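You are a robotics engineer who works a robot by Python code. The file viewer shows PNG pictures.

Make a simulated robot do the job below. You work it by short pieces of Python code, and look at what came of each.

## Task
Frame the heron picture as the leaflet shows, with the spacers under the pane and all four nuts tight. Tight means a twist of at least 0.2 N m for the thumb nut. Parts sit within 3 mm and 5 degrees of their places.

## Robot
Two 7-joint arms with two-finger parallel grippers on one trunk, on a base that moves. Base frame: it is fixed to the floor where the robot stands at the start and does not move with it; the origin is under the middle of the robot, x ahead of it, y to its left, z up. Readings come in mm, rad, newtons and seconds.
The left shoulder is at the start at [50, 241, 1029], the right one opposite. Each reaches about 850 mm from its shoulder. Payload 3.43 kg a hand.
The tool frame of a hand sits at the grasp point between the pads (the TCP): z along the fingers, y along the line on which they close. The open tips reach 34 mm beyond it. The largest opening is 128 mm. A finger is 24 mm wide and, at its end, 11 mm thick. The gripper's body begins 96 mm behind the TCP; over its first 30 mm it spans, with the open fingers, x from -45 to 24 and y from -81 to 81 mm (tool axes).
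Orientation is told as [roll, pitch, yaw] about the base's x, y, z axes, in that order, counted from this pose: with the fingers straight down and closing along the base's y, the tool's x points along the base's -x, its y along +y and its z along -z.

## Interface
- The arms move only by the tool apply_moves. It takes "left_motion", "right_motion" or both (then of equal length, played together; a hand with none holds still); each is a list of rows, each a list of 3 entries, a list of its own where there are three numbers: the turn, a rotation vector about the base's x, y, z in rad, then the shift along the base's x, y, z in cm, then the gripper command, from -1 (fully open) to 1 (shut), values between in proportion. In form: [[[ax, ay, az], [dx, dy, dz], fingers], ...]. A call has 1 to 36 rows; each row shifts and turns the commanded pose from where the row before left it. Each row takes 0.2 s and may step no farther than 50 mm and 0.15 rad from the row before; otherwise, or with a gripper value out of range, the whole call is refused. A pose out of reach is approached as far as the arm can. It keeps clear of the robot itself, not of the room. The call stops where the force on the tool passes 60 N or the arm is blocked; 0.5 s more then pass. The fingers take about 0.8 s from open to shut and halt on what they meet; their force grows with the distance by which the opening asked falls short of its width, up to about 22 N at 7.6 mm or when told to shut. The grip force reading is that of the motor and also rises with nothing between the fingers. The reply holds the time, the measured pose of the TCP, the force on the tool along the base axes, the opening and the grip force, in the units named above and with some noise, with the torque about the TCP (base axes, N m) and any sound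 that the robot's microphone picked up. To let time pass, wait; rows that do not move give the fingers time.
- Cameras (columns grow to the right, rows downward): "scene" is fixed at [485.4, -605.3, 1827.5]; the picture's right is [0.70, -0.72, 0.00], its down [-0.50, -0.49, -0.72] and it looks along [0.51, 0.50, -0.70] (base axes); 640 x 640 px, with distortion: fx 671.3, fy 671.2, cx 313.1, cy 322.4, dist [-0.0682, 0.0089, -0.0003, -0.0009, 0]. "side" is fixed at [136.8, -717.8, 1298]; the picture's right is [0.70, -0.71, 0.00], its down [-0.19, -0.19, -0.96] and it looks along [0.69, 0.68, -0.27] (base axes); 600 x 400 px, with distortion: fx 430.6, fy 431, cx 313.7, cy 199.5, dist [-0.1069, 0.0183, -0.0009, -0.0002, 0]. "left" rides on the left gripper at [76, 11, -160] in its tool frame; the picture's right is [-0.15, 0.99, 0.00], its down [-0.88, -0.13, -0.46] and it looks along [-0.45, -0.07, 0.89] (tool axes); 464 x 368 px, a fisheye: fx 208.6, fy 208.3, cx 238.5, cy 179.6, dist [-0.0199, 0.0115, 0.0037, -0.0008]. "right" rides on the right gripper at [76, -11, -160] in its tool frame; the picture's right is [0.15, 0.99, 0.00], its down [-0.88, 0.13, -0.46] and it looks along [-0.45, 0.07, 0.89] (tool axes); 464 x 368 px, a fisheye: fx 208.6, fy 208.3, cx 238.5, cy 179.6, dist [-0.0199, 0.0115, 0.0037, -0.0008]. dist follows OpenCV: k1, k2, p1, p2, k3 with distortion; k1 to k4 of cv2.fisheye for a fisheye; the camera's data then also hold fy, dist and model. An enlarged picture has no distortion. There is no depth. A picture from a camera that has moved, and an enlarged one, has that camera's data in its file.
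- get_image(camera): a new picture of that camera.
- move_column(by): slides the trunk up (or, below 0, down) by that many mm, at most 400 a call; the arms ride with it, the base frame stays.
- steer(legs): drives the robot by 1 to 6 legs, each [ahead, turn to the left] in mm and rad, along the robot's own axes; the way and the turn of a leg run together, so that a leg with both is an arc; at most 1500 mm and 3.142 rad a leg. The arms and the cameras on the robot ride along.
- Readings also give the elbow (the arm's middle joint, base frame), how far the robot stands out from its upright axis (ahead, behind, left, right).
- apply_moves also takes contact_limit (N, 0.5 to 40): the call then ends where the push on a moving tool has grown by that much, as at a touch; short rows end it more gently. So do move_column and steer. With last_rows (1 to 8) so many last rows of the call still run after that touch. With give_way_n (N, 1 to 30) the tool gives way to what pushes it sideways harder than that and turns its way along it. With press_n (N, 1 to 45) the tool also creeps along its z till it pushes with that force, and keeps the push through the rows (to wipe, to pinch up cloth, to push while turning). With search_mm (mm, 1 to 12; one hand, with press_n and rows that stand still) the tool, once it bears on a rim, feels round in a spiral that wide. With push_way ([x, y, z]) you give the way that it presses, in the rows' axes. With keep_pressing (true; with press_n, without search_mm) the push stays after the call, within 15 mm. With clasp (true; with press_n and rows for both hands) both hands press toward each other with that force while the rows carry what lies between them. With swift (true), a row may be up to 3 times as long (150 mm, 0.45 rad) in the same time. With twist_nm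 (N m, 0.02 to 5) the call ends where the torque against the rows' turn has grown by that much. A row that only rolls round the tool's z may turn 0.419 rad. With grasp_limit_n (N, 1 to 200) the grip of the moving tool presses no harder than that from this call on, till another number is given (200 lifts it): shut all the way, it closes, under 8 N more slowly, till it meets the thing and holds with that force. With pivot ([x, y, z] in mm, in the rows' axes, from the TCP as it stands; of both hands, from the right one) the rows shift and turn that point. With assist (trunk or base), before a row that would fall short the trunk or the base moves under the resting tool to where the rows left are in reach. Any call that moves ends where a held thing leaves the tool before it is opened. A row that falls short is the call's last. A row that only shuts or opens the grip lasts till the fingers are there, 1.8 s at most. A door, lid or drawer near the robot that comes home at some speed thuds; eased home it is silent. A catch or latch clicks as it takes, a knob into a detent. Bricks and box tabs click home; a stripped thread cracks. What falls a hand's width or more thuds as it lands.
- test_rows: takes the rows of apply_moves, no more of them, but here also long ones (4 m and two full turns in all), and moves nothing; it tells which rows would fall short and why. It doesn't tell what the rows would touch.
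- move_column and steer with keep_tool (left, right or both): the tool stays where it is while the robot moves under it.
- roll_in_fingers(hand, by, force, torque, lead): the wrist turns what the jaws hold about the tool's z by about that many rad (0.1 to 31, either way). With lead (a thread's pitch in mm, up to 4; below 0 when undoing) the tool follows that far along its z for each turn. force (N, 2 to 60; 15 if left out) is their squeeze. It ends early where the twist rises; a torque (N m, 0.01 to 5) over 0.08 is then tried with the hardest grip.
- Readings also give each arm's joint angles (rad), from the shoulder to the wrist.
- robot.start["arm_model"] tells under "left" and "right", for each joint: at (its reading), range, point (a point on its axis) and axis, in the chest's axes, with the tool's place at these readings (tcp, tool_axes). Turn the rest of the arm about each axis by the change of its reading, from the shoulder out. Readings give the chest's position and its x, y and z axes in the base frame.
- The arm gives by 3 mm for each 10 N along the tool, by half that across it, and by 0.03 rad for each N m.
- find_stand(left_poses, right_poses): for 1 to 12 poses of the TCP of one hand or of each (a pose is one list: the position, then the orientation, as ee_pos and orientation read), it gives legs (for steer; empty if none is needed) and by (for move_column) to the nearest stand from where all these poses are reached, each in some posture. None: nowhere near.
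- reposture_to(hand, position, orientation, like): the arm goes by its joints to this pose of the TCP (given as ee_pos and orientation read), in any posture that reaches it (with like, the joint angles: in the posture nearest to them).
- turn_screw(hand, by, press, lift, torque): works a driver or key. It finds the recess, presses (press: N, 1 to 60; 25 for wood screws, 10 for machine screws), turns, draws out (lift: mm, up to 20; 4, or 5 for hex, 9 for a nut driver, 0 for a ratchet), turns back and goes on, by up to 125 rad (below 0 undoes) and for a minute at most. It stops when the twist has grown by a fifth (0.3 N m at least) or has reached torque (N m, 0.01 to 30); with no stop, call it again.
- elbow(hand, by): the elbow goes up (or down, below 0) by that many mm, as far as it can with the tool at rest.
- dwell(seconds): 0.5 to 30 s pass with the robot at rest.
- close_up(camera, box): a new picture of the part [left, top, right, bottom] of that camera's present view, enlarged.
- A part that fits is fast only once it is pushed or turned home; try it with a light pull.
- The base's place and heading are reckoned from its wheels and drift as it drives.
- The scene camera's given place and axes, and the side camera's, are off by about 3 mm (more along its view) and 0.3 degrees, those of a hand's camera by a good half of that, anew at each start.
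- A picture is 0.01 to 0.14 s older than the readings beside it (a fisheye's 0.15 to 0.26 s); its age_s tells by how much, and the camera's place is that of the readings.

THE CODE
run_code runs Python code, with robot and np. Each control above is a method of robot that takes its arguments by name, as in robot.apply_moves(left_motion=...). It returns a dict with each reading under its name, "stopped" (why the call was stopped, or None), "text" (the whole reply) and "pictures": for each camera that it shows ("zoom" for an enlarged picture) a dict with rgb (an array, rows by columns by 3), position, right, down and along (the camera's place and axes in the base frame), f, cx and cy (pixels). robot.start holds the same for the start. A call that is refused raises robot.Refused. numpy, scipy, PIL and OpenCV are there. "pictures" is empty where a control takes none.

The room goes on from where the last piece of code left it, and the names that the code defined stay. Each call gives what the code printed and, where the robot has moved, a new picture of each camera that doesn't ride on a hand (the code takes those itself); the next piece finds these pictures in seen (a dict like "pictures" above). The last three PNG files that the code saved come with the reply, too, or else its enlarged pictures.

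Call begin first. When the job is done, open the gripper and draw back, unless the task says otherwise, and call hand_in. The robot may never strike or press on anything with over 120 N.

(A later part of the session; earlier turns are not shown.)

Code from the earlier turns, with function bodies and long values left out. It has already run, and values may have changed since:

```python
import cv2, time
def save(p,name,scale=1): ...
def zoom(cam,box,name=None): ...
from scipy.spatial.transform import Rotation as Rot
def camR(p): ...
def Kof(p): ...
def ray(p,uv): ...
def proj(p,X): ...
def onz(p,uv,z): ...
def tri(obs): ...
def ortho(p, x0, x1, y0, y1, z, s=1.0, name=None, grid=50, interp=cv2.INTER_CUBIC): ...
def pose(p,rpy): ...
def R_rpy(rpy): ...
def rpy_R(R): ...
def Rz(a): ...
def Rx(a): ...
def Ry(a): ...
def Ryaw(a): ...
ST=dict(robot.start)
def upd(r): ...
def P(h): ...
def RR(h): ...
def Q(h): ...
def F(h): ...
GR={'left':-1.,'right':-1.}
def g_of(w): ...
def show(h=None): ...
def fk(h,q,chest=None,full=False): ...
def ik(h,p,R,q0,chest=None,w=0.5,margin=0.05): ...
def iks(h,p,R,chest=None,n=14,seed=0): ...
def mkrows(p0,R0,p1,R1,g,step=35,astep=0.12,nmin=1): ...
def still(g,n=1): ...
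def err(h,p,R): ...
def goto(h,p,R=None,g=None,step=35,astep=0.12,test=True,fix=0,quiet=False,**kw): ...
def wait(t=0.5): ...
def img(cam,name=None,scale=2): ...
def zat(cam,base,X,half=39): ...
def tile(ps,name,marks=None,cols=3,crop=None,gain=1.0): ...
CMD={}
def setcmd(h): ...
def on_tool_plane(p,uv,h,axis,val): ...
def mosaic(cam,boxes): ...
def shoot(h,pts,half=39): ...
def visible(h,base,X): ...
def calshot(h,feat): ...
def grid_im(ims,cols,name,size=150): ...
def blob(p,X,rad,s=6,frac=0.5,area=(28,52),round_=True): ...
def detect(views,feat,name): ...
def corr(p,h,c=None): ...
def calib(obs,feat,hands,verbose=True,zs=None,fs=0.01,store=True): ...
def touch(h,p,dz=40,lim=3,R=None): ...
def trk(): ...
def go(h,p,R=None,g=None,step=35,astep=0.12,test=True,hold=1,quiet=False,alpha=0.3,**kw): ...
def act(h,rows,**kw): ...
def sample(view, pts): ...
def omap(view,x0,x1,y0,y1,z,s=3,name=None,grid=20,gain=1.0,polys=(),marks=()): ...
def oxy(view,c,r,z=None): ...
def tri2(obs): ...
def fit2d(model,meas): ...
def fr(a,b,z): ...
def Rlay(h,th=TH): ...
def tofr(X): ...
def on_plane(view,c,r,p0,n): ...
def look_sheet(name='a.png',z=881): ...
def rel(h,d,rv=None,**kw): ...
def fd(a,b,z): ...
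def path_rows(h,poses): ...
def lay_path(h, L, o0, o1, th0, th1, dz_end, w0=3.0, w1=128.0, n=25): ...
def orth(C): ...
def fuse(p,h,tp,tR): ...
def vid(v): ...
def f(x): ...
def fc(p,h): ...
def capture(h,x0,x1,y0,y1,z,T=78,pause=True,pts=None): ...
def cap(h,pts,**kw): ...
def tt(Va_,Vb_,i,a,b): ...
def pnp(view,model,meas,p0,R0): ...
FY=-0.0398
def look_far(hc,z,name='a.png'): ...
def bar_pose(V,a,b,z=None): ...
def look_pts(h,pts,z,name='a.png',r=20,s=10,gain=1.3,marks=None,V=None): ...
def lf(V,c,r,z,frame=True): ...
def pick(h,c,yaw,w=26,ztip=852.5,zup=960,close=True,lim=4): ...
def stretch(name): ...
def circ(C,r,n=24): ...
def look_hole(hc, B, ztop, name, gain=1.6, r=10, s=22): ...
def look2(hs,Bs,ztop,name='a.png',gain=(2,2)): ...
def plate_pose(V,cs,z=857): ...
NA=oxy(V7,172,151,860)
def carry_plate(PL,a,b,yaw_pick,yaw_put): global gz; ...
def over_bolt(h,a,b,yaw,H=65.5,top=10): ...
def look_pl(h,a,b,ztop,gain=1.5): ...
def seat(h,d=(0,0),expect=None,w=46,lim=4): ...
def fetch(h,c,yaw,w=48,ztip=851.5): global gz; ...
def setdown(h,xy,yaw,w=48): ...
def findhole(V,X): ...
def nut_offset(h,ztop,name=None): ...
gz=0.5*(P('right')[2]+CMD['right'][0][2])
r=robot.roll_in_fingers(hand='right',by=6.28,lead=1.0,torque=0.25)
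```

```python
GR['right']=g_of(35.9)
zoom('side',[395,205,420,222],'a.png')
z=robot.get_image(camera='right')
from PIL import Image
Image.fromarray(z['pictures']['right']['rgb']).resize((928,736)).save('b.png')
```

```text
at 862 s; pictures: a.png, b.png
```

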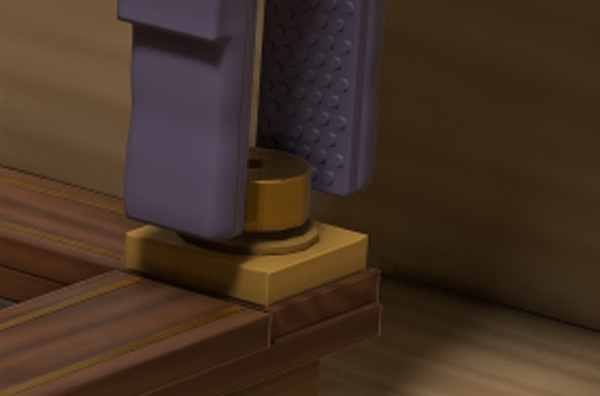

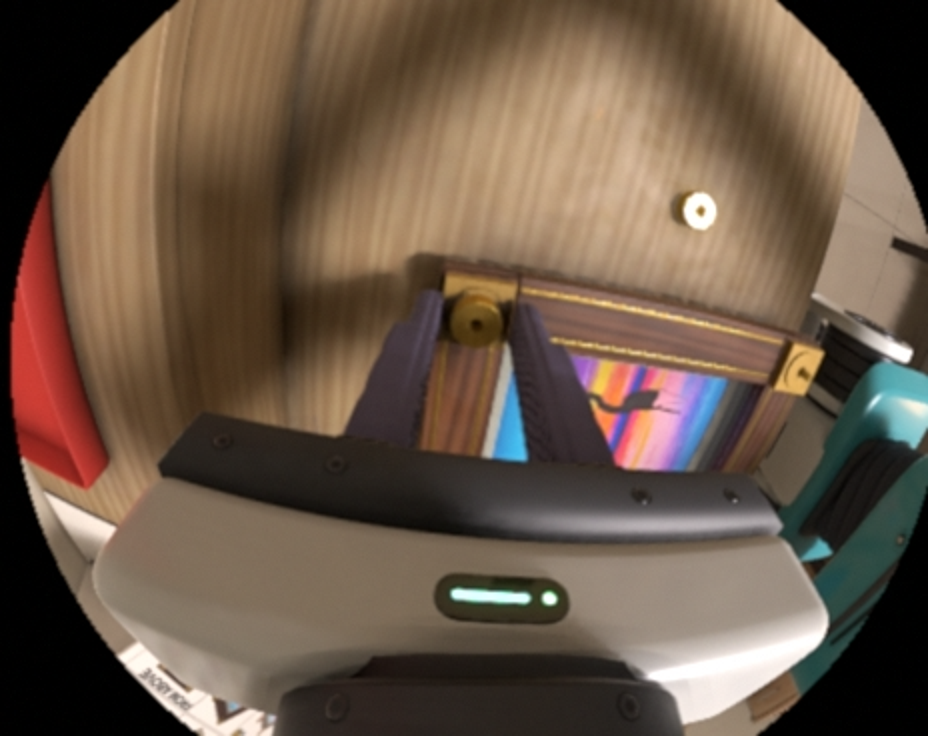

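```python
def roll(h,by,lead=1.0,torque=0.25,**kw):
    r=robot.roll_in_fingers(hand=h,by=by,lead=lead,torque=torque,**kw); upd(r); setcmd(h); GR[h]=g_of(ST[h+'_opening'])
    if r['stopped']: print('STOPPED',r['stopped'])
    for l in r['text'].split('\n'):
        if not l.startswith(('left_','right_','trunk travel','robot x','stands out','chest')): print('  >',l)
    show(h); return r
r=roll('right',12.57)
zoom('side',[395,205,420,222],'a.png')
```

```text
> time: 908.5
  > fingers rolled: 12.566
  > strokes: 5
right p [1189.7  -53.5  939.6] rpy [0.001, 0.004, 1.527] F [-0.3  0.8  0.2] T [0.02, -0.01, 0.0] open 35.9 gf 0.0 q [ 1.21  0.55 -1.15  1.59 -1.88  1.79  2.52] elb [994.5, -272.2, 1115.1]
at 909 s; pictures: scene, side, a.png
```

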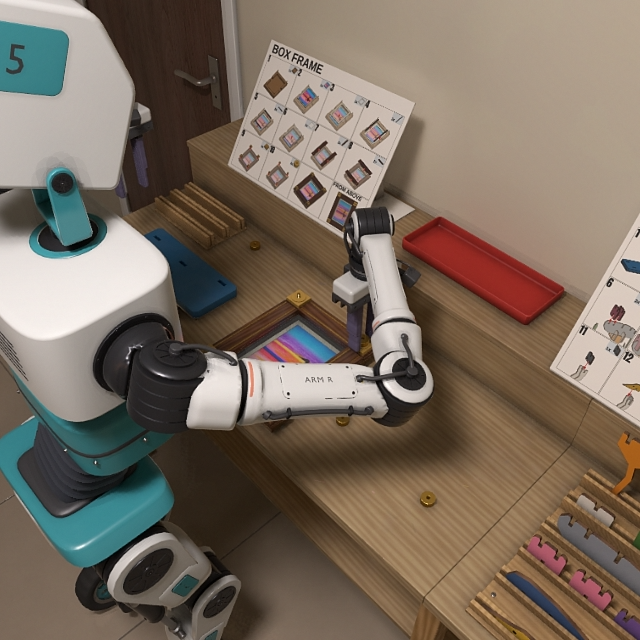

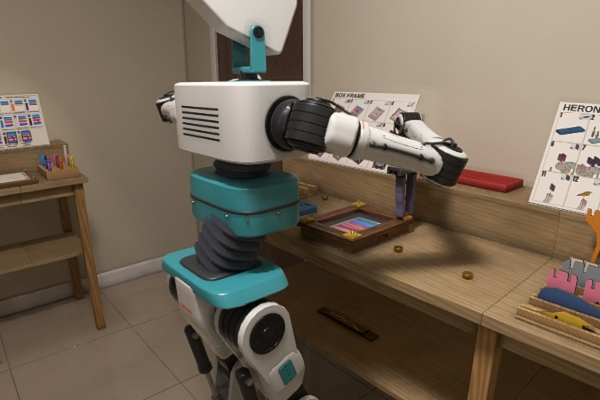

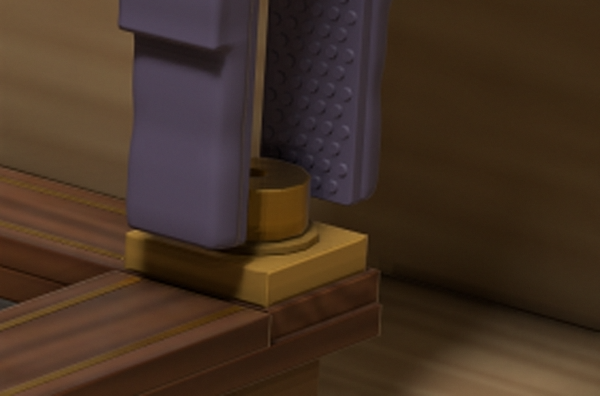

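```python
print(fr(115,-90,0))
go('right',[1190.2,-51.6,940.0],Ryaw(1.53),step=2,alpha=0.5,contact_limit=3)
r=roll('right',12.57,lead=1.1,torque=0.25)
zoom('side',[395,205,420,222],'a.png')
```

```text
[1190.43  -51.67    0.  ]
right at [1189.8  -51.7  940.3] err [ 0.4  0.1 -0.3] [ 4.  -1.2  3. ] mrad F [ 0.2 -0.3  0.8] open 35.9
STOPPED the twist at the wrist rose to the torque asked for
  > time: 950.9
  > fingers rolled: 5.847
  > strokes: 5
  > stopped: the twist at the wrist rose to the torque asked for
right p [1190.3  -53.6  940.1] rpy [0.002, 0.0, 2.289] F [-0.2 -0.3 -0.3] T [0.01, -0.02, -0.02] open 36.5 gf 0.0 q [ 1.25  0.57 -1.21  1.59 -1.84  1.76  1.76] elb [992.9, -275.1, 1125.8]
at 951 s; pictures: scene, side, a.png
```

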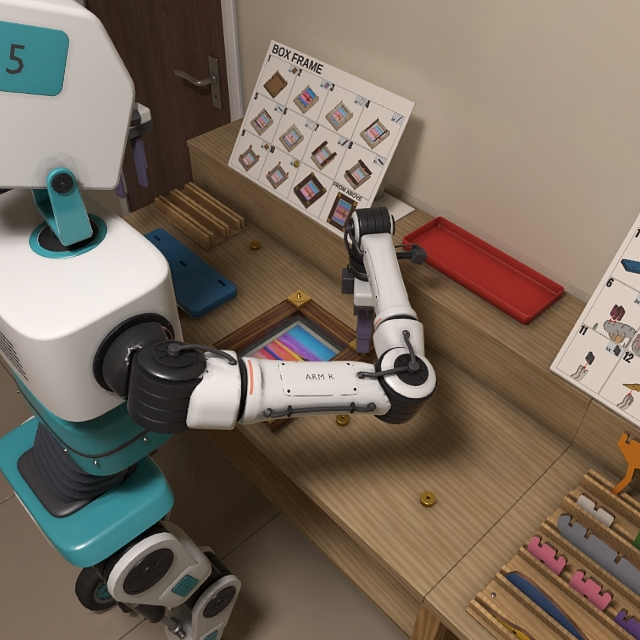

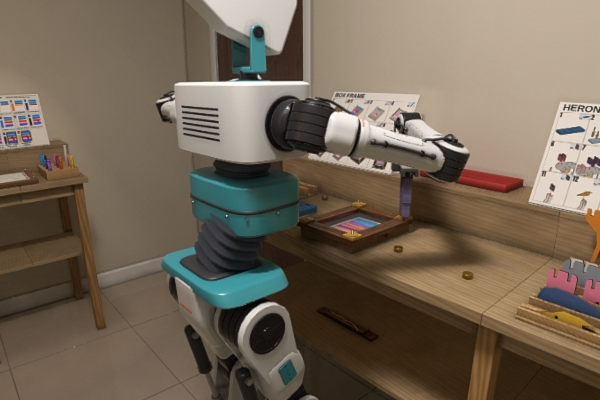

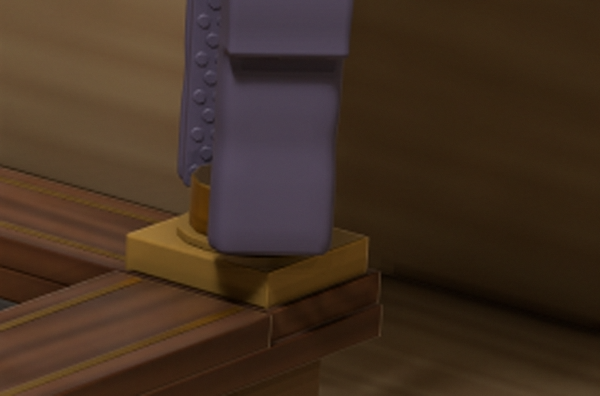

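```python
def T(h): return np.array(ST[h+'_wrist_torque'])
h='right'
print(T(h))
act(h,still(1.,6)); show(h)
for i in range(8):
    r=act(h,[[[0,0,-0.008],[0,0,0],1.]]+still(1.,2))
    print(i,ST[h+'_orientation'],T(h),F(h),ST[h+'_opening'])
    if T(h)[2]>0.26: break
setcmd(h)
zoom('side',[395,205,420,222],'a.png')
```

```text
[ 0.01 -0.02 -0.02]
right p [1190.3  -53.6  940.1] rpy [0.002, 0.0, 2.289] F [ 0.5 -0.2  0.2] T [-0.01, -0.05, -0.02] open 22.6 gf 21.9 q [ 1.25  0.57 -1.21  1.59 -1.84  1.76  1.76] elb [992.9, -275.1, 1125.8]
0 [0.004, 0.0, 2.286] [-0.02 -0.03  0.16] [1.1 0.7 0.7] 22.6
1 [0.002, -0.002, 2.282] [-0.04  0.01  0.18] [ 0.5 -0.5 -0.4] 22.6
2 [0.002, 0.0, 2.268] [ 0.02 -0.04  0.16] [ 0.8  0.2 -0.5] 22.6
3 [0.002, -0.001, 2.263] [0.01 0.03 0.21] [ 0.1 -0.6  0.5] 22.6
4 [0.002, -0.001, 2.252] [ 0.04 -0.02  0.22] [0.3 0.2 0. ] 22.6
5 [0.0, -0.001, 2.247] [-0.02  0.01  0.17] [ 0.3  0.3 -0.4] 22.6
6 [0.002, -0.001, 2.235] [ 0.03 -0.02  0.22] [0.3 0.3 0.3] 22.6
7 [0.002, 0.002, 2.233] [ 0.03 -0.05  0.17] [ 0.9 -1.2 -0.3] 22.6
at 958 s; pictures: scene, side, a.png
```

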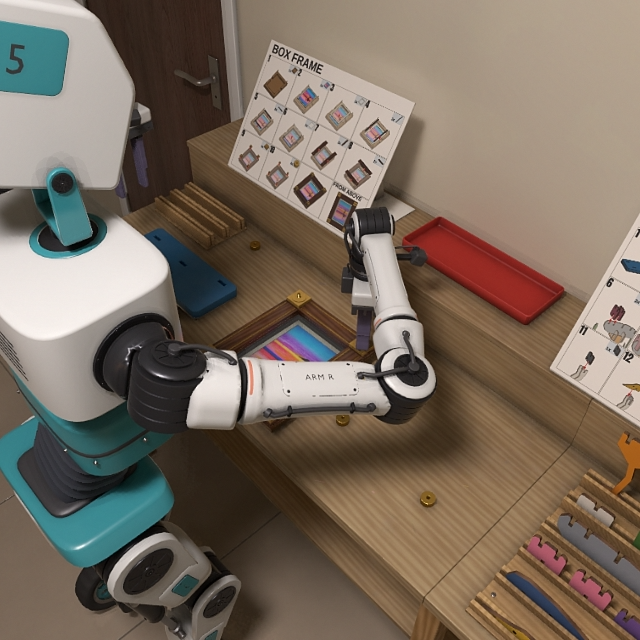

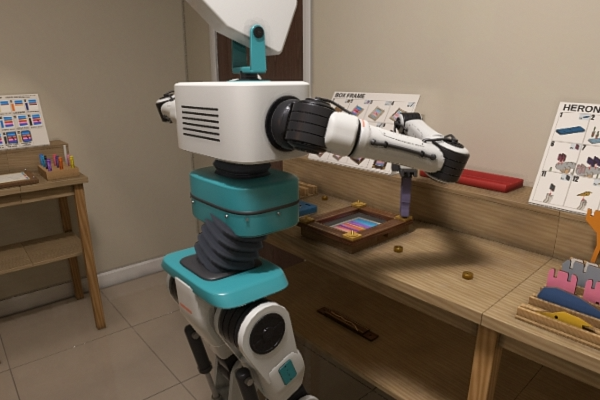

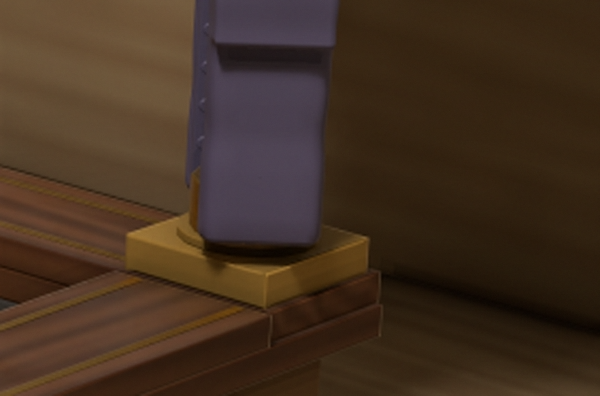

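```python
def Tm(h,n=5):
    L=[]
    for k in range(n):
        act(h,still(GR[h],1)); L.append(T(h))
    return np.round(np.mean(L,0),3)
print(Tm(h))
for i in range(6):
    r=act(h,[[[0,0,-0.015],[0,0,0],1.]]*3+still(1.,1))
    t1=T(h); t=Tm(h,4)
    print(i,ST[h+'_orientation'],t1,t,F(h),ST[h+'_opening'])
    if t[2]>0.27: break
setcmd(h)
zoom('side',[395,205,420,222],'a.png')
z=robot.get_image(camera='right')
Image.fromarray(z['pictures']['right']['rgb']).resize((928,736)).save('b.png')
```

```text
[0.   0.01 0.09]
0 [0.002, -0.001, 2.182] [-0.03  0.03  0.27] [-0.    0.    0.13] [-0.9  0.6 -0.7] 22.6
1 [0.0, -0.001, 2.138] [-0.01  0.05  0.27] [-0.    0.    0.14] [-0.4  0.  -0.1] 22.6
2 [0.002, -0.001, 2.095] [0.02 0.04 0.22] [ 0.   -0.01  0.14] [-0.9  0.8  0.8] 22.6
3 [0.001, -0.002, 2.047] [ 0.   -0.01  0.25] [ 0.02 -0.04  0.15] [-0.5 -0.4  1.2] 22.6
4 [-0.001, -0.004, 2.002] [0.03 0.07 0.25] [-0.01  0.    0.15] [-0.3 -0.4 -0.3] 22.6
5 [0.003, 0.001, 1.958] [-0.02  0.02  0.26] [-0.01 -0.01  0.16] [-2.  -1.5  0.1] 22.6
at 972 s; pictures: scene, side, a.png, b.png
```

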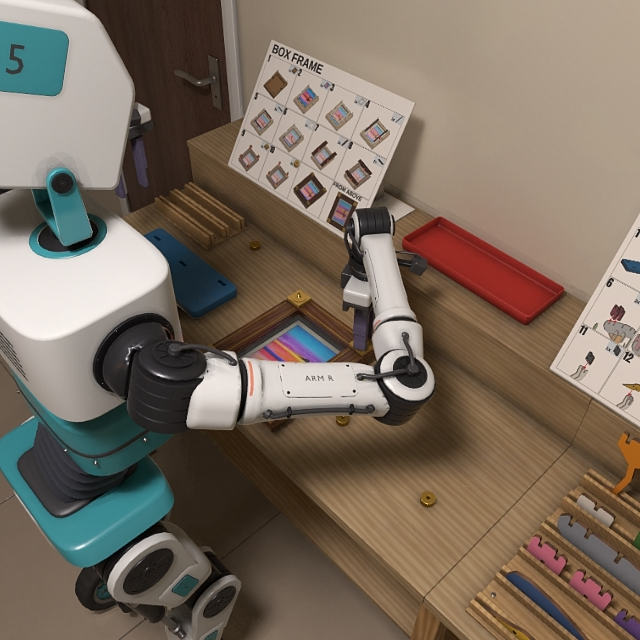

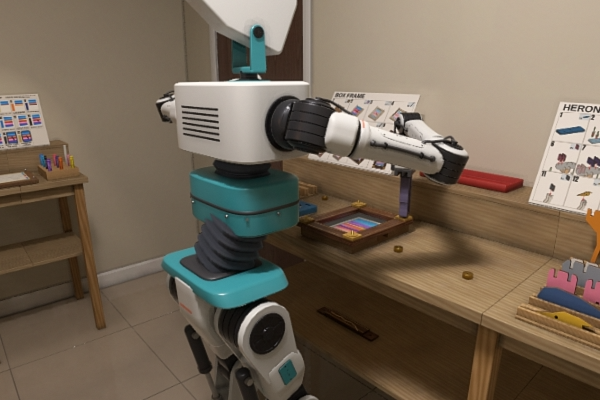

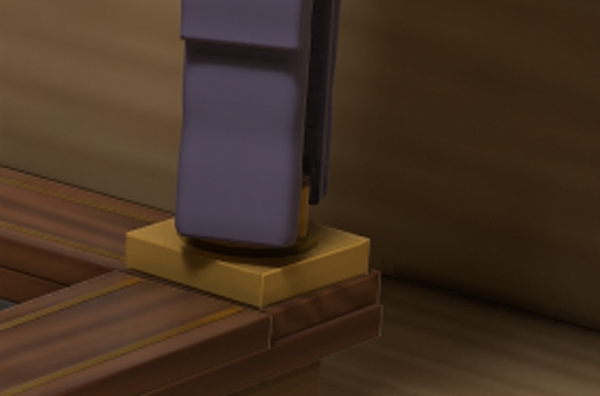

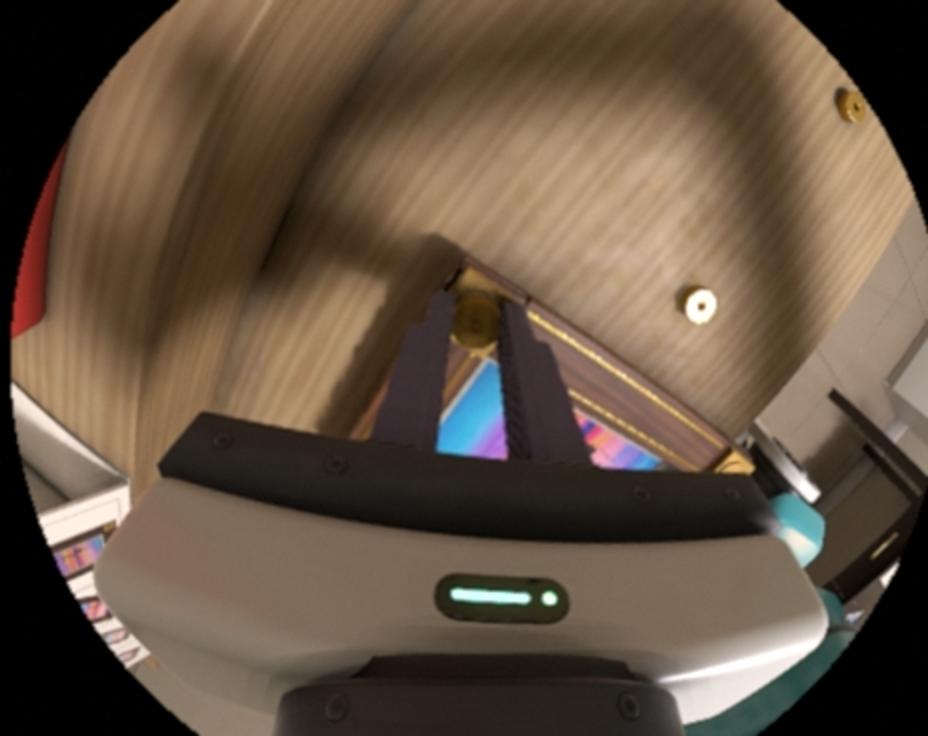

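```python
act(h,still(g_of(40),4)); setcmd(h)
rel(h,[0,0,30],step=10,quiet=True)
go(h,fr(115,-90,975),Ryaw(np.pi/2+FY),quiet=False)
V=cap(h,[fr(115,-90,900)])
C=fr(115,-90,900)
im=omap(V,C[0]-35,C[0]+35,C[1]-35,C[1]+35,900.5,12,grid=0,gain=1.5)
Image.fromarray(im).save('b.png')
zoom('side',[395,205,420,222],'a.png')
```

```text
right at [1189.4  -51.9  975.3] err [ 1.03  0.23 -0.3 ] [-1.  1.  1.] mrad F [-0.4 -0.7  0.3] open 39.6
at 977 s; pictures: scene, side, b.png, a.png
```

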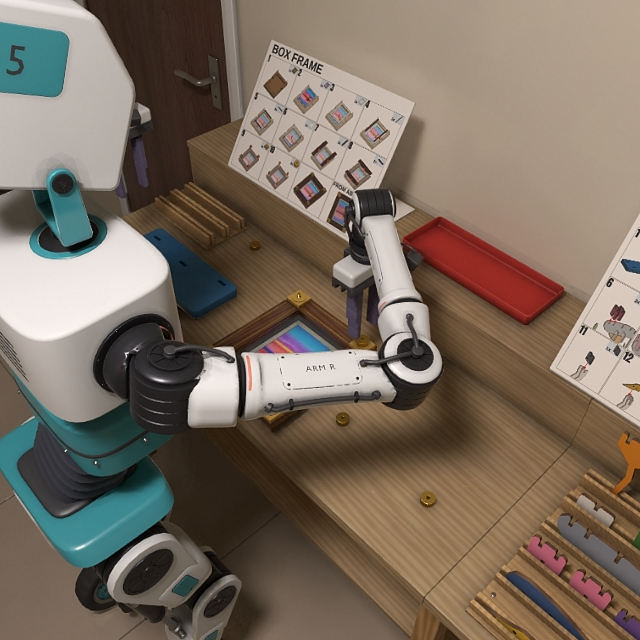

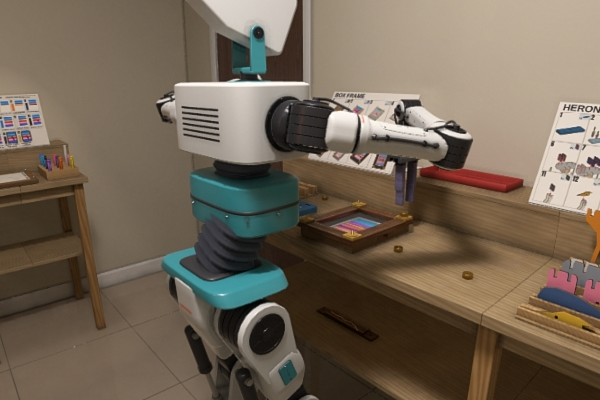

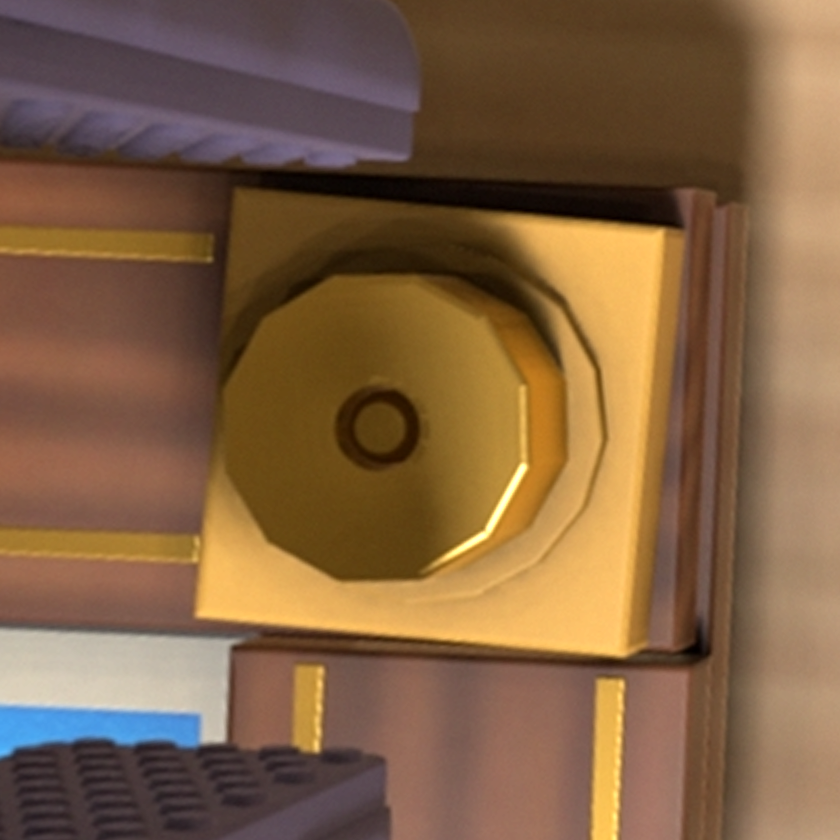

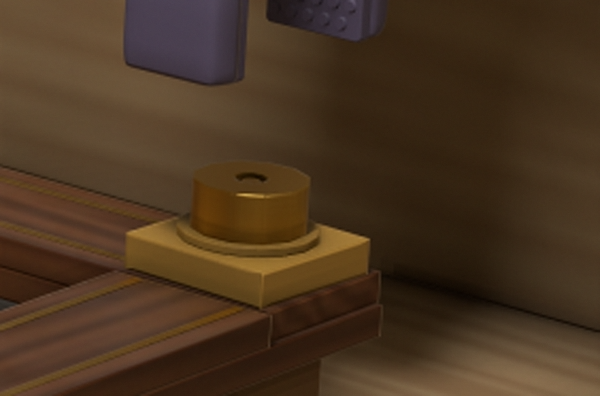

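```python
go('right',fr(115,-90,1010),quiet=True)
go('right',[1080,-200,1020],Ryaw(0.0),quiet=False)
import cv2
def ray_fixed(cam,c,r):
    p=seen[cam]
    K={'scene':([671.3,671.2,313.1,322.4],[-0.0682,0.0089,-0.0003,-0.0009,0]),'side':([430.6,431,313.7,199.5],[-0.1069,0.0183,-0.0009,-0.0002,0])}[cam]
    fx,fy,cx,cy=K[0]
    u=cv2.undistortPoints(np.array([[[c,r]]],float),np.array([[fx,0,cx],[0,fy,cy],[0,0,1]]),np.array(K[1]))[0,0]
    return np.array(p['position']),np.array(p['right'])*u[0]+np.array(p['down'])*u[1]+np.array(p['along'])
def hitz(cam,c,r,z):
    o,d=ray_fixed(cam,c,r); return o+d*(z-o[2])/d[2]
for c,r in [(229,166),(280,196),(330,225),(190,143),(255,245)]:
    print(c,r,hitz('scene',c,r,970),hitz('scene',c,r,860))
zoom('scene',[170,100,370,300],'a.png')
go('left',[1200,365,1020],Ryaw(0.0),g=g_of(38))
z=robot.get_image(camera='left')
Image.fromarray(z['pictures']['left']['rgb']).resize((928,736)).save('b.png')
```

```text
TEST: right hand would fall short: row 7, 8, 9, 10, 11, 12, 13 (row 7: joint 3, 7 at its end (1 is at the shoulder); short by 14.0 mm and 0.122 rad; another posture of the arm reaches the last pose; with assist the robot looks for a place from which the rows are in reach)
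Traceback (most recent call last):
  File "code129", line 2, in <module>
    go('right',[1080,-200,1020],Ryaw(0.0),quiet=False)
    ~~^^^^^^^^^^^^^^^^^^^^^^^^^^^^^^^^^^^^^^^^^^^^^^^^
  File "code31", line 11, in go
    print('TEST:',t['text']); raise RuntimeError('would fall short')
                              ^^^^^^^^^^^^^^^^^^^^^^^^^^^^^^^^^^^^^^
RuntimeError: would fall short
at 978 s; pictures: scene, side
```

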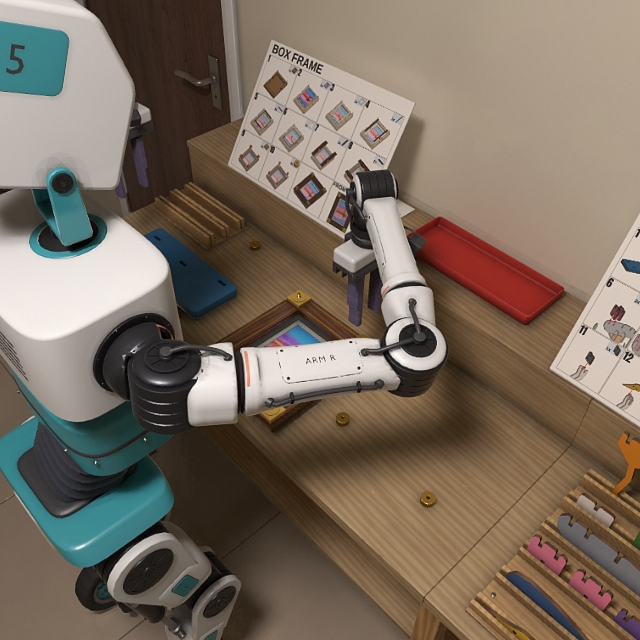

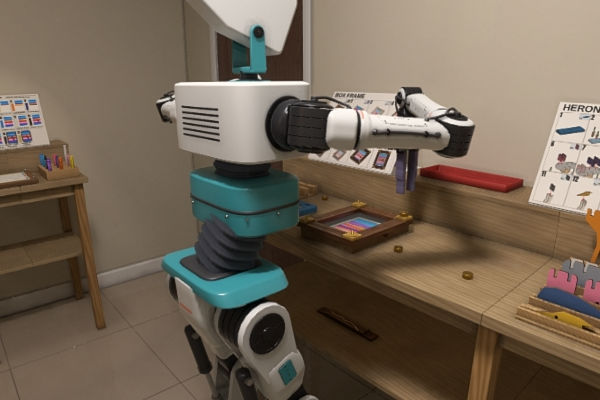

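```python
go('right',[1140,-130,1020],Ryaw(np.pi),quiet=True)
go('right',[1080,-200,1020],Ryaw(-np.pi/2-0.6),quiet=False); print(Q('right'))
import cv2
def ray_fixed(cam,c,r):
    p=seen[cam]
    K={'scene':([671.3,671.2,313.1,322.4],[-0.0682,0.0089,-0.0003,-0.0009,0]),'side':([430.6,431,313.7,199.5],[-0.1069,0.0183,-0.0009,-0.0002,0])}[cam]
    fx,fy,cx,cy=K[0]
    u=cv2.undistortPoints(np.array([[[c,r]]],float),np.array([[fx,0,cx],[0,fy,cy],[0,0,1]]),np.array(K[1]))[0,0]
    return np.array(p['position']),np.array(p['right'])*u[0]+np.array(p['down'])*u[1]+np.array(p['along'])
def hitz(cam,c,r,z):
    o,d=ray_fixed(cam,c,r); return o+d*(z-o[2])/d[2]
for c,r in [(229,166),(280,196),(330,225),(190,143),(255,245)]:
    print(c,r,hitz('scene',c,r,970),hitz('scene',c,r,860))
zoom('scene',[170,100,370,300],'a.png')
go('left',[1200,365,1030],Ryaw(np.pi/2),g=g_of(38))
z=robot.get_image(camera='left')
Image.fromarray(z['pictures']['left']['rgb']).resize((928,736)).save('b.png')
```

```text
right at [1079.  -199.6 1020.8] err [ 1.  -0.4 -0.8] [ 1.1 -2.  -5.8] mrad F [ 1.1  0.3 -0.4] open 39.6
[ 1.44  1.18 -1.24  2.04 -1.52  1.78 -0.16]
229 166 [1366.86  533.86  970.  ] [1479.94  679.99  860.  ]
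280 196 [1362.56  350.82  970.  ] [1475.08  473.47  860.  ]
330 225 [1360.2   192.64  970.  ] [1472.42  295.    860.  ]
190 143 [1370.99  691.19  970.  ] [1484.59  857.51  860.  ]
255 245 [1200.11  256.65  970.  ] [1291.79  367.22  860.  ]
left at [1199.5  364.9 1031.7] err [ 0.5  0.1 -1.7] [-5.   2.  -5.2] mrad F [ 0.1 -0.3 -0.5] open 38.0
at 985 s; pictures: scene, side, a.png, b.png
```

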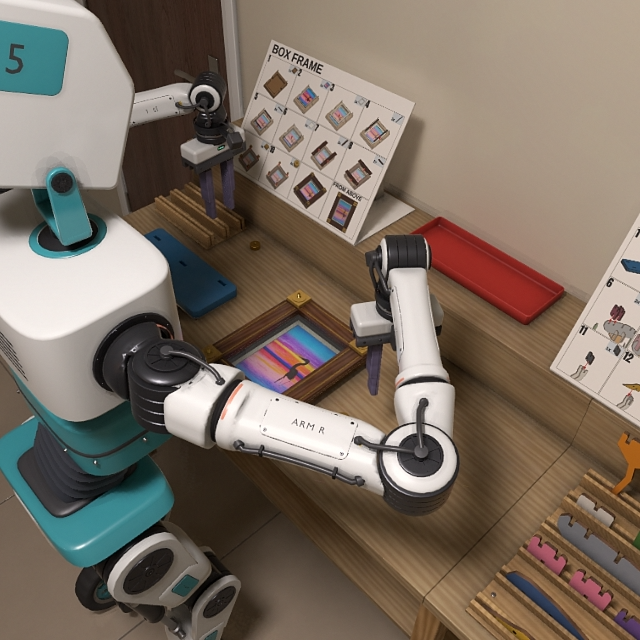

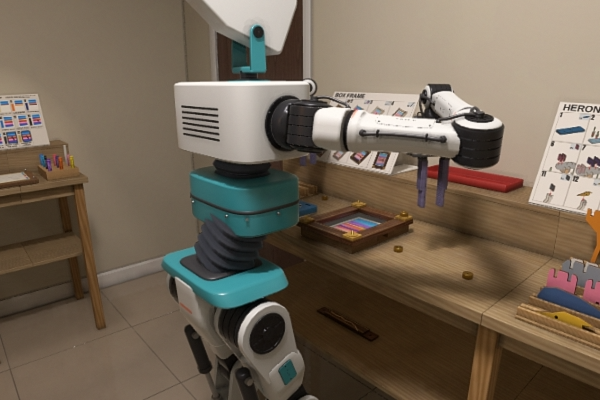

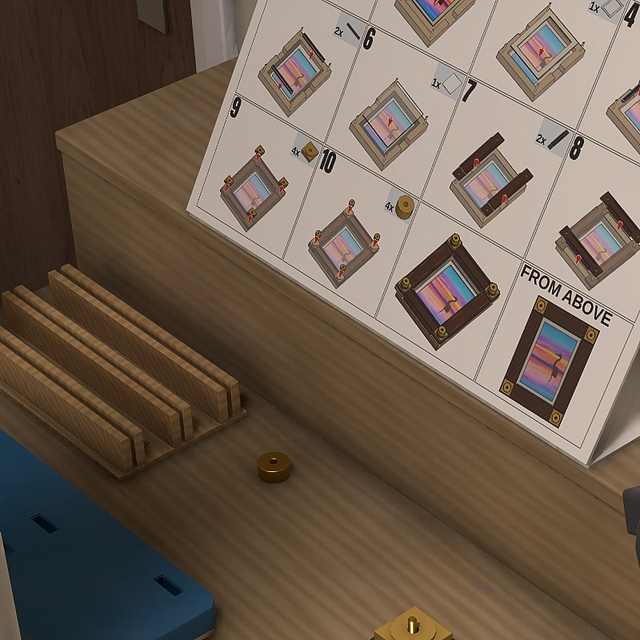

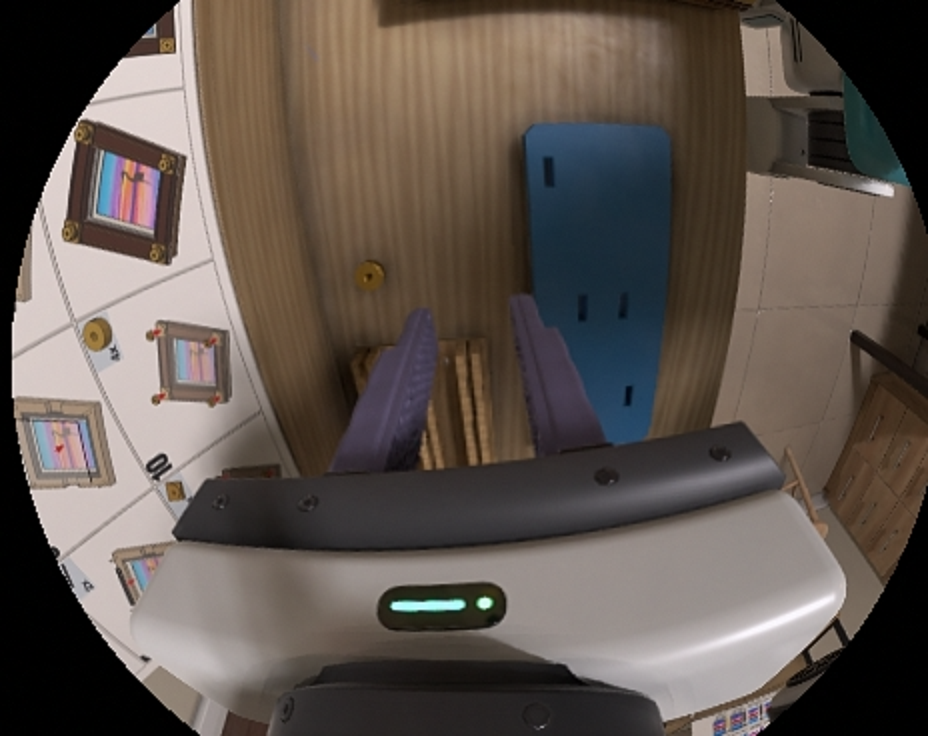

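```python
h='left'
go(h,[1230,365,1020],Ryaw(0.05),g=g_of(38)); print(Q(h))
go(h,[NA[0],NA[1],1000],Ryaw(0.0),contact_limit=4); print(Q(h))
go(h,[NA[0],NA[1],960],Ryaw(0.0),contact_limit=4); print(Q(h))
d,im,a=nut_offset(h,860,'a.png'); print(d,a)
```

```text
left at [1229.5  362.6 1020.9] err [ 0.5  2.4 -0.9] [-4.1  1.8 -3. ] mrad F [-0.5  0.3 -0.4] open 38.0
[ 1.5   0.75 -1.29  1.51 -1.64  1.79 -2.3 ]
left at [1288.3  364.4  999.2] err [0.93 0.98 0.8 ] [ 5.  1. -2.] mrad F [-0.4 -0.7 -0.1] open 38.0
[ 1.5   0.61 -1.33  1.19 -1.7   1.73 -2.54]
left at [1288.2  365.6  960.6] err [ 1.03 -0.22 -0.6 ] [ 3.  2. -2.] mrad F [ 0.4  0.5 -0.8] open 38.0
[ 1.43  0.61 -1.35  1.19 -1.73  1.66 -2.54]
[-0.53  0.26] 26.875
at 994 s; pictures: scene, side, a.png
```

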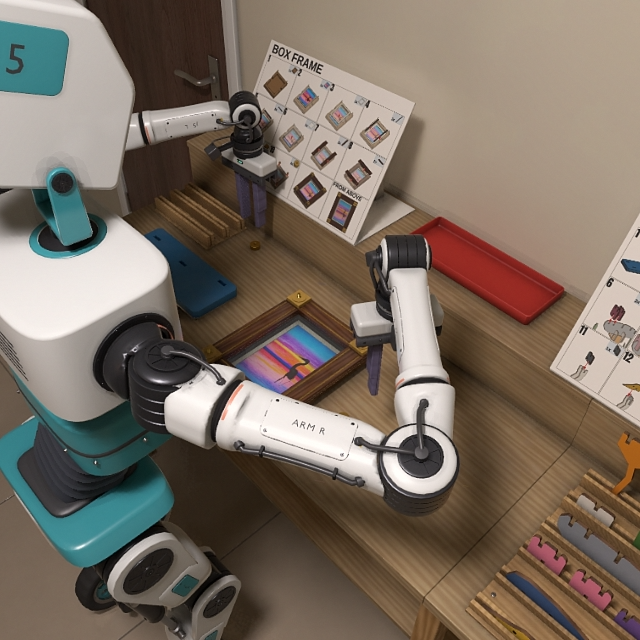

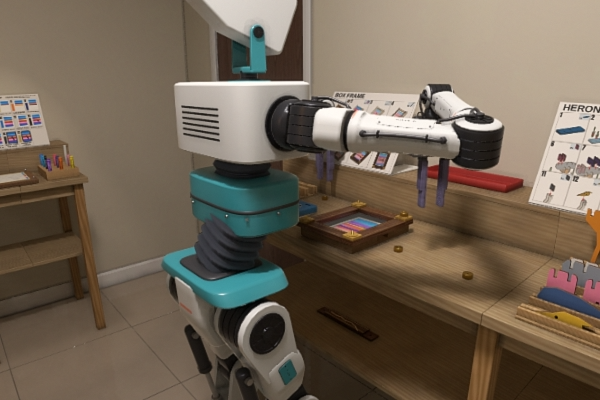

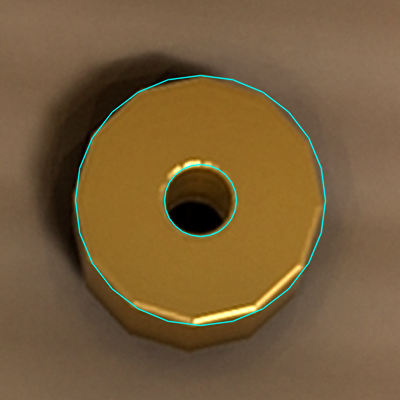

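```python
V=capture(h,1300,1400,250,480,975)
ims=[omap(V,1300,1420,230,500,z,3,grid=10,gain=1.2) for z in (970,990)]
Image.fromarray(np.vstack(ims)).save('a.png')
z=robot.get_image(camera='left')
Image.fromarray(z['pictures']['left']['rgb']).resize((928,736)).save('b.png')
```

```text
at 995 s; pictures: scene, side, a.png, b.png
```

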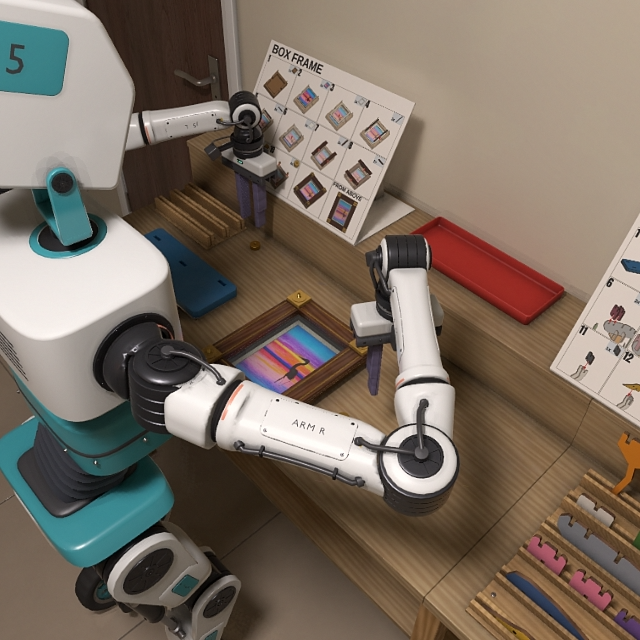

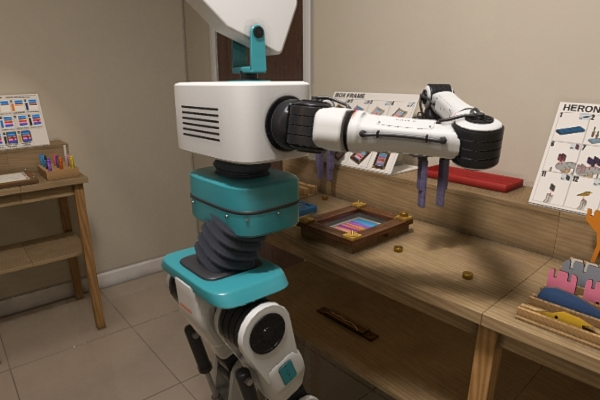

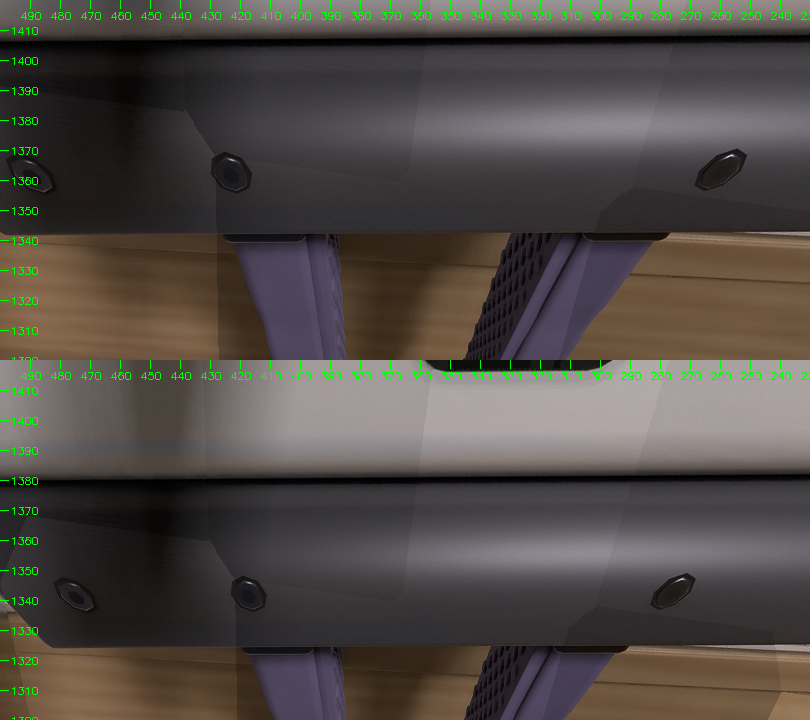

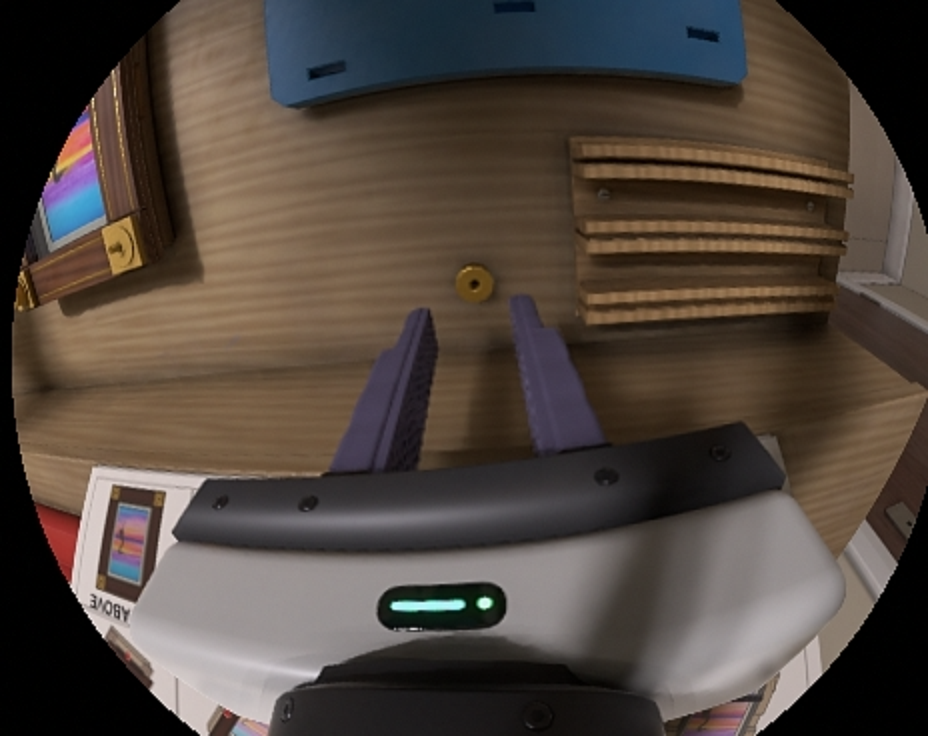

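```python
NA2=P(h)[:2]+d; print(NA2)
yw=np.radians(12.7); th=np.radians(15)
Rt=Rot.from_euler('z',yw).as_matrix()@Rot.from_euler('y',-th).as_matrix()@Ryaw(0.)
zt=Rt[:,2]; print(zt)
def tcp_t(c,ztip): return np.r_[c[0],c[1],ztip]-34*zt
go(h,[1270,363,960],Ryaw(0.),quiet=True)
go(h,tcp_t(NA2-[8,0],915),Rt,step=10); print(Q(h))
go(h,tcp_t(NA2,875),Rt,step=10,contact_limit=3)
go(h,tcp_t(NA2,863),Rt,step=4,contact_limit=3,alpha=0.5)
r=go(h,tcp_t(NA2,855),Rt,step=3,contact_limit=3)
z=robot.get_image(camera='left')
Image.fromarray(z['pictures']['left']['rgb']).resize((928,736)).save('b.png')
zoom('scene',[200,150,320,270],'a.png')
```

```text
[1287.57  365.76]
[ 0.25  0.06 -0.97]
left at [1271.5  364.4  948.7] err [-0.52 -0.58 -0.86] [3.6 6.1 1. ] mrad F [-0.4 -0.1 -0.3] open 38.0
[ 1.36  0.78 -1.36  1.61 -1.95  1.5  -2.07]
left at [1280.   365.1  906.8] err [-1.02 -1.28  1.04] [1.6 1.6 3.2] mrad F [-0.2  0.7 -0.2] open 38.0
left at [1279.4  364.7  895.2] err [-0.42 -0.88  0.64] [1.6 1.6 5.2] mrad F [-0.3  0.  -0.1] open 38.0
left at [1279.   364.2  888.6] err [-0.02 -0.38 -0.76] [-0.1 -3.9 -1.6] mrad F [ 0.7 -0.1 -0.3] open 38.0
at 1000 s; pictures: scene, side, b.png, a.png
```

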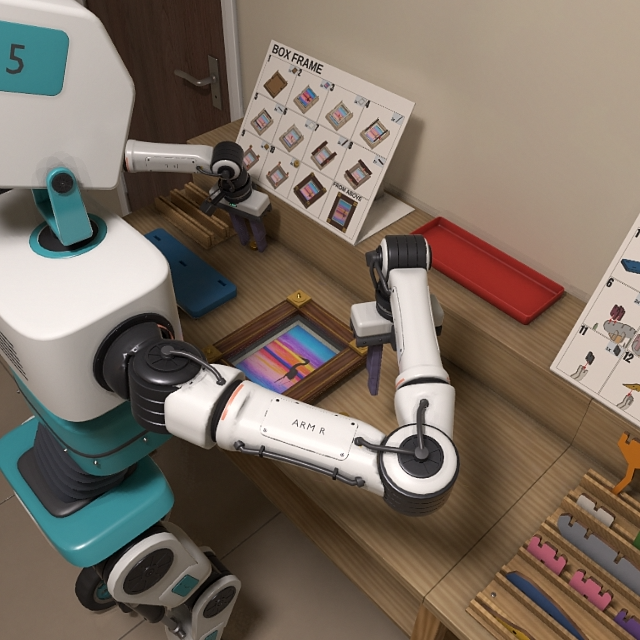

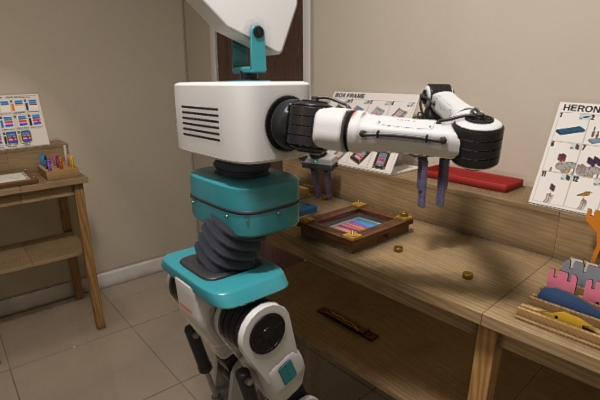

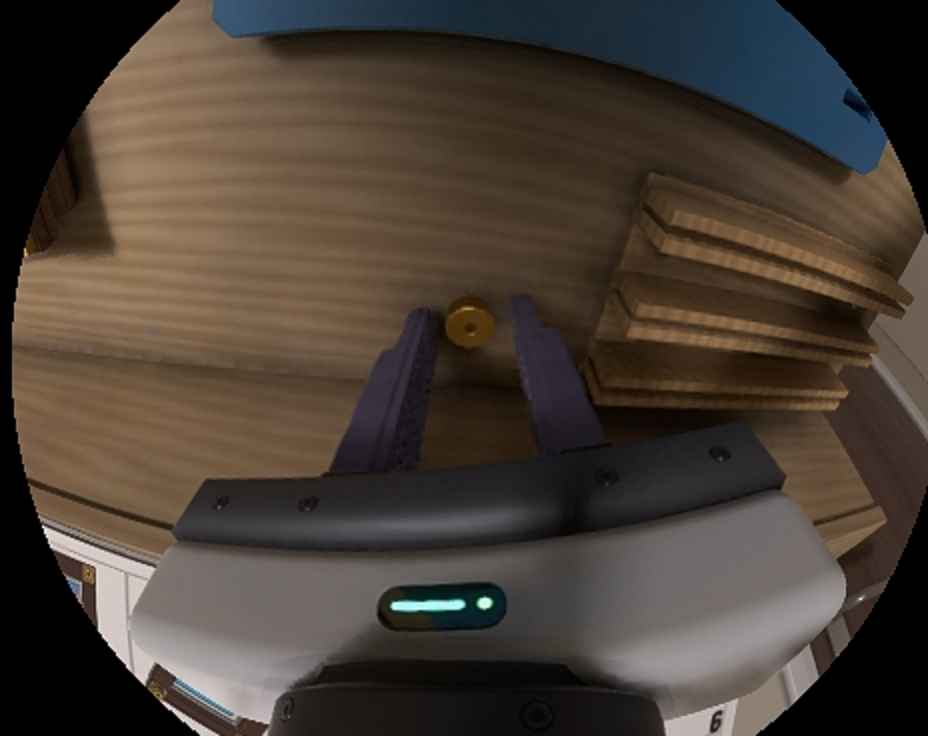

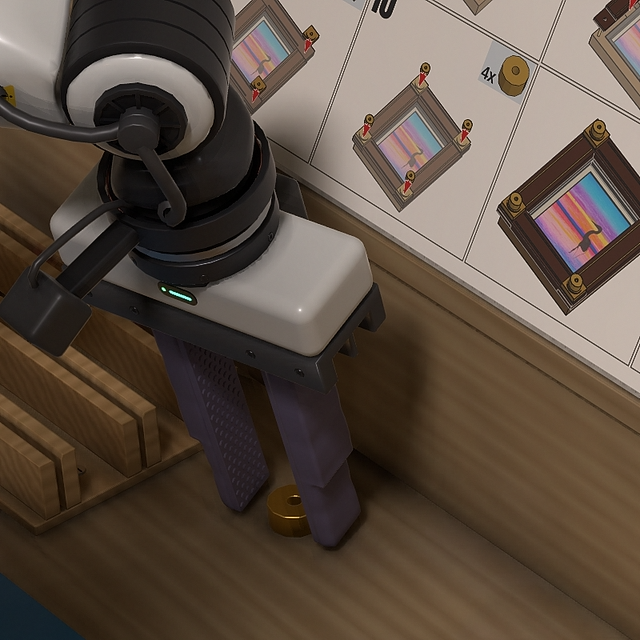

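```python
act(h,still(1.,4)); print(ST[h+'_opening'],F(h),P(h))
z0=CMD[h][0][2]
rel(h,[-2,0,10],step=3,contact_limit=4)
NA3=np.array([1215.,280.])
p=tcp_t(NA3,865); go(h,p,Rt,step=12)
go(h,tcp_t(NA3,858),Rt,step=3,contact_limit=2,alpha=0.5)
go(h,tcp_t(NA3,854),Rt,step=0.8,contact_limit=2)
zoom('scene',[220,210,300,290],'a.png')
```

```text
22.7 [-0.2  0.3  0.2] [1278.9  364.4  888.4]
left at [1277.5  365.1  897.6] err [-0.51 -1.16  0.47] [-0.3 -1.8 -1.1] mrad F [ 0.7  0.  -0.8] open 22.7
left at [1206.2  276.6  898.8] err [ 0.22  1.47 -0.96] [-1.3 -3.2 -1.9] mrad F [-0.1  0.5 -1. ] open 22.7
left at [1205.5  279.1  891.2] err [ 0.92 -1.03 -0.36] [-0.1 -3.9 -1.6] mrad F [-0.3  0.1 -0.6] open 22.7
STOPPED: stopped in row 7 (left hand): the force on the tool changed by as much as was asked; the commanded pose now li
left at [1206.3  277.7  888.7] err [ 0.12  0.37 -1.86] [-0.3 -2.9 -1.6] mrad F [ 0.4 -0.2 -0.4] open 22.7
at 1008 s; pictures: scene, side, a.png
```

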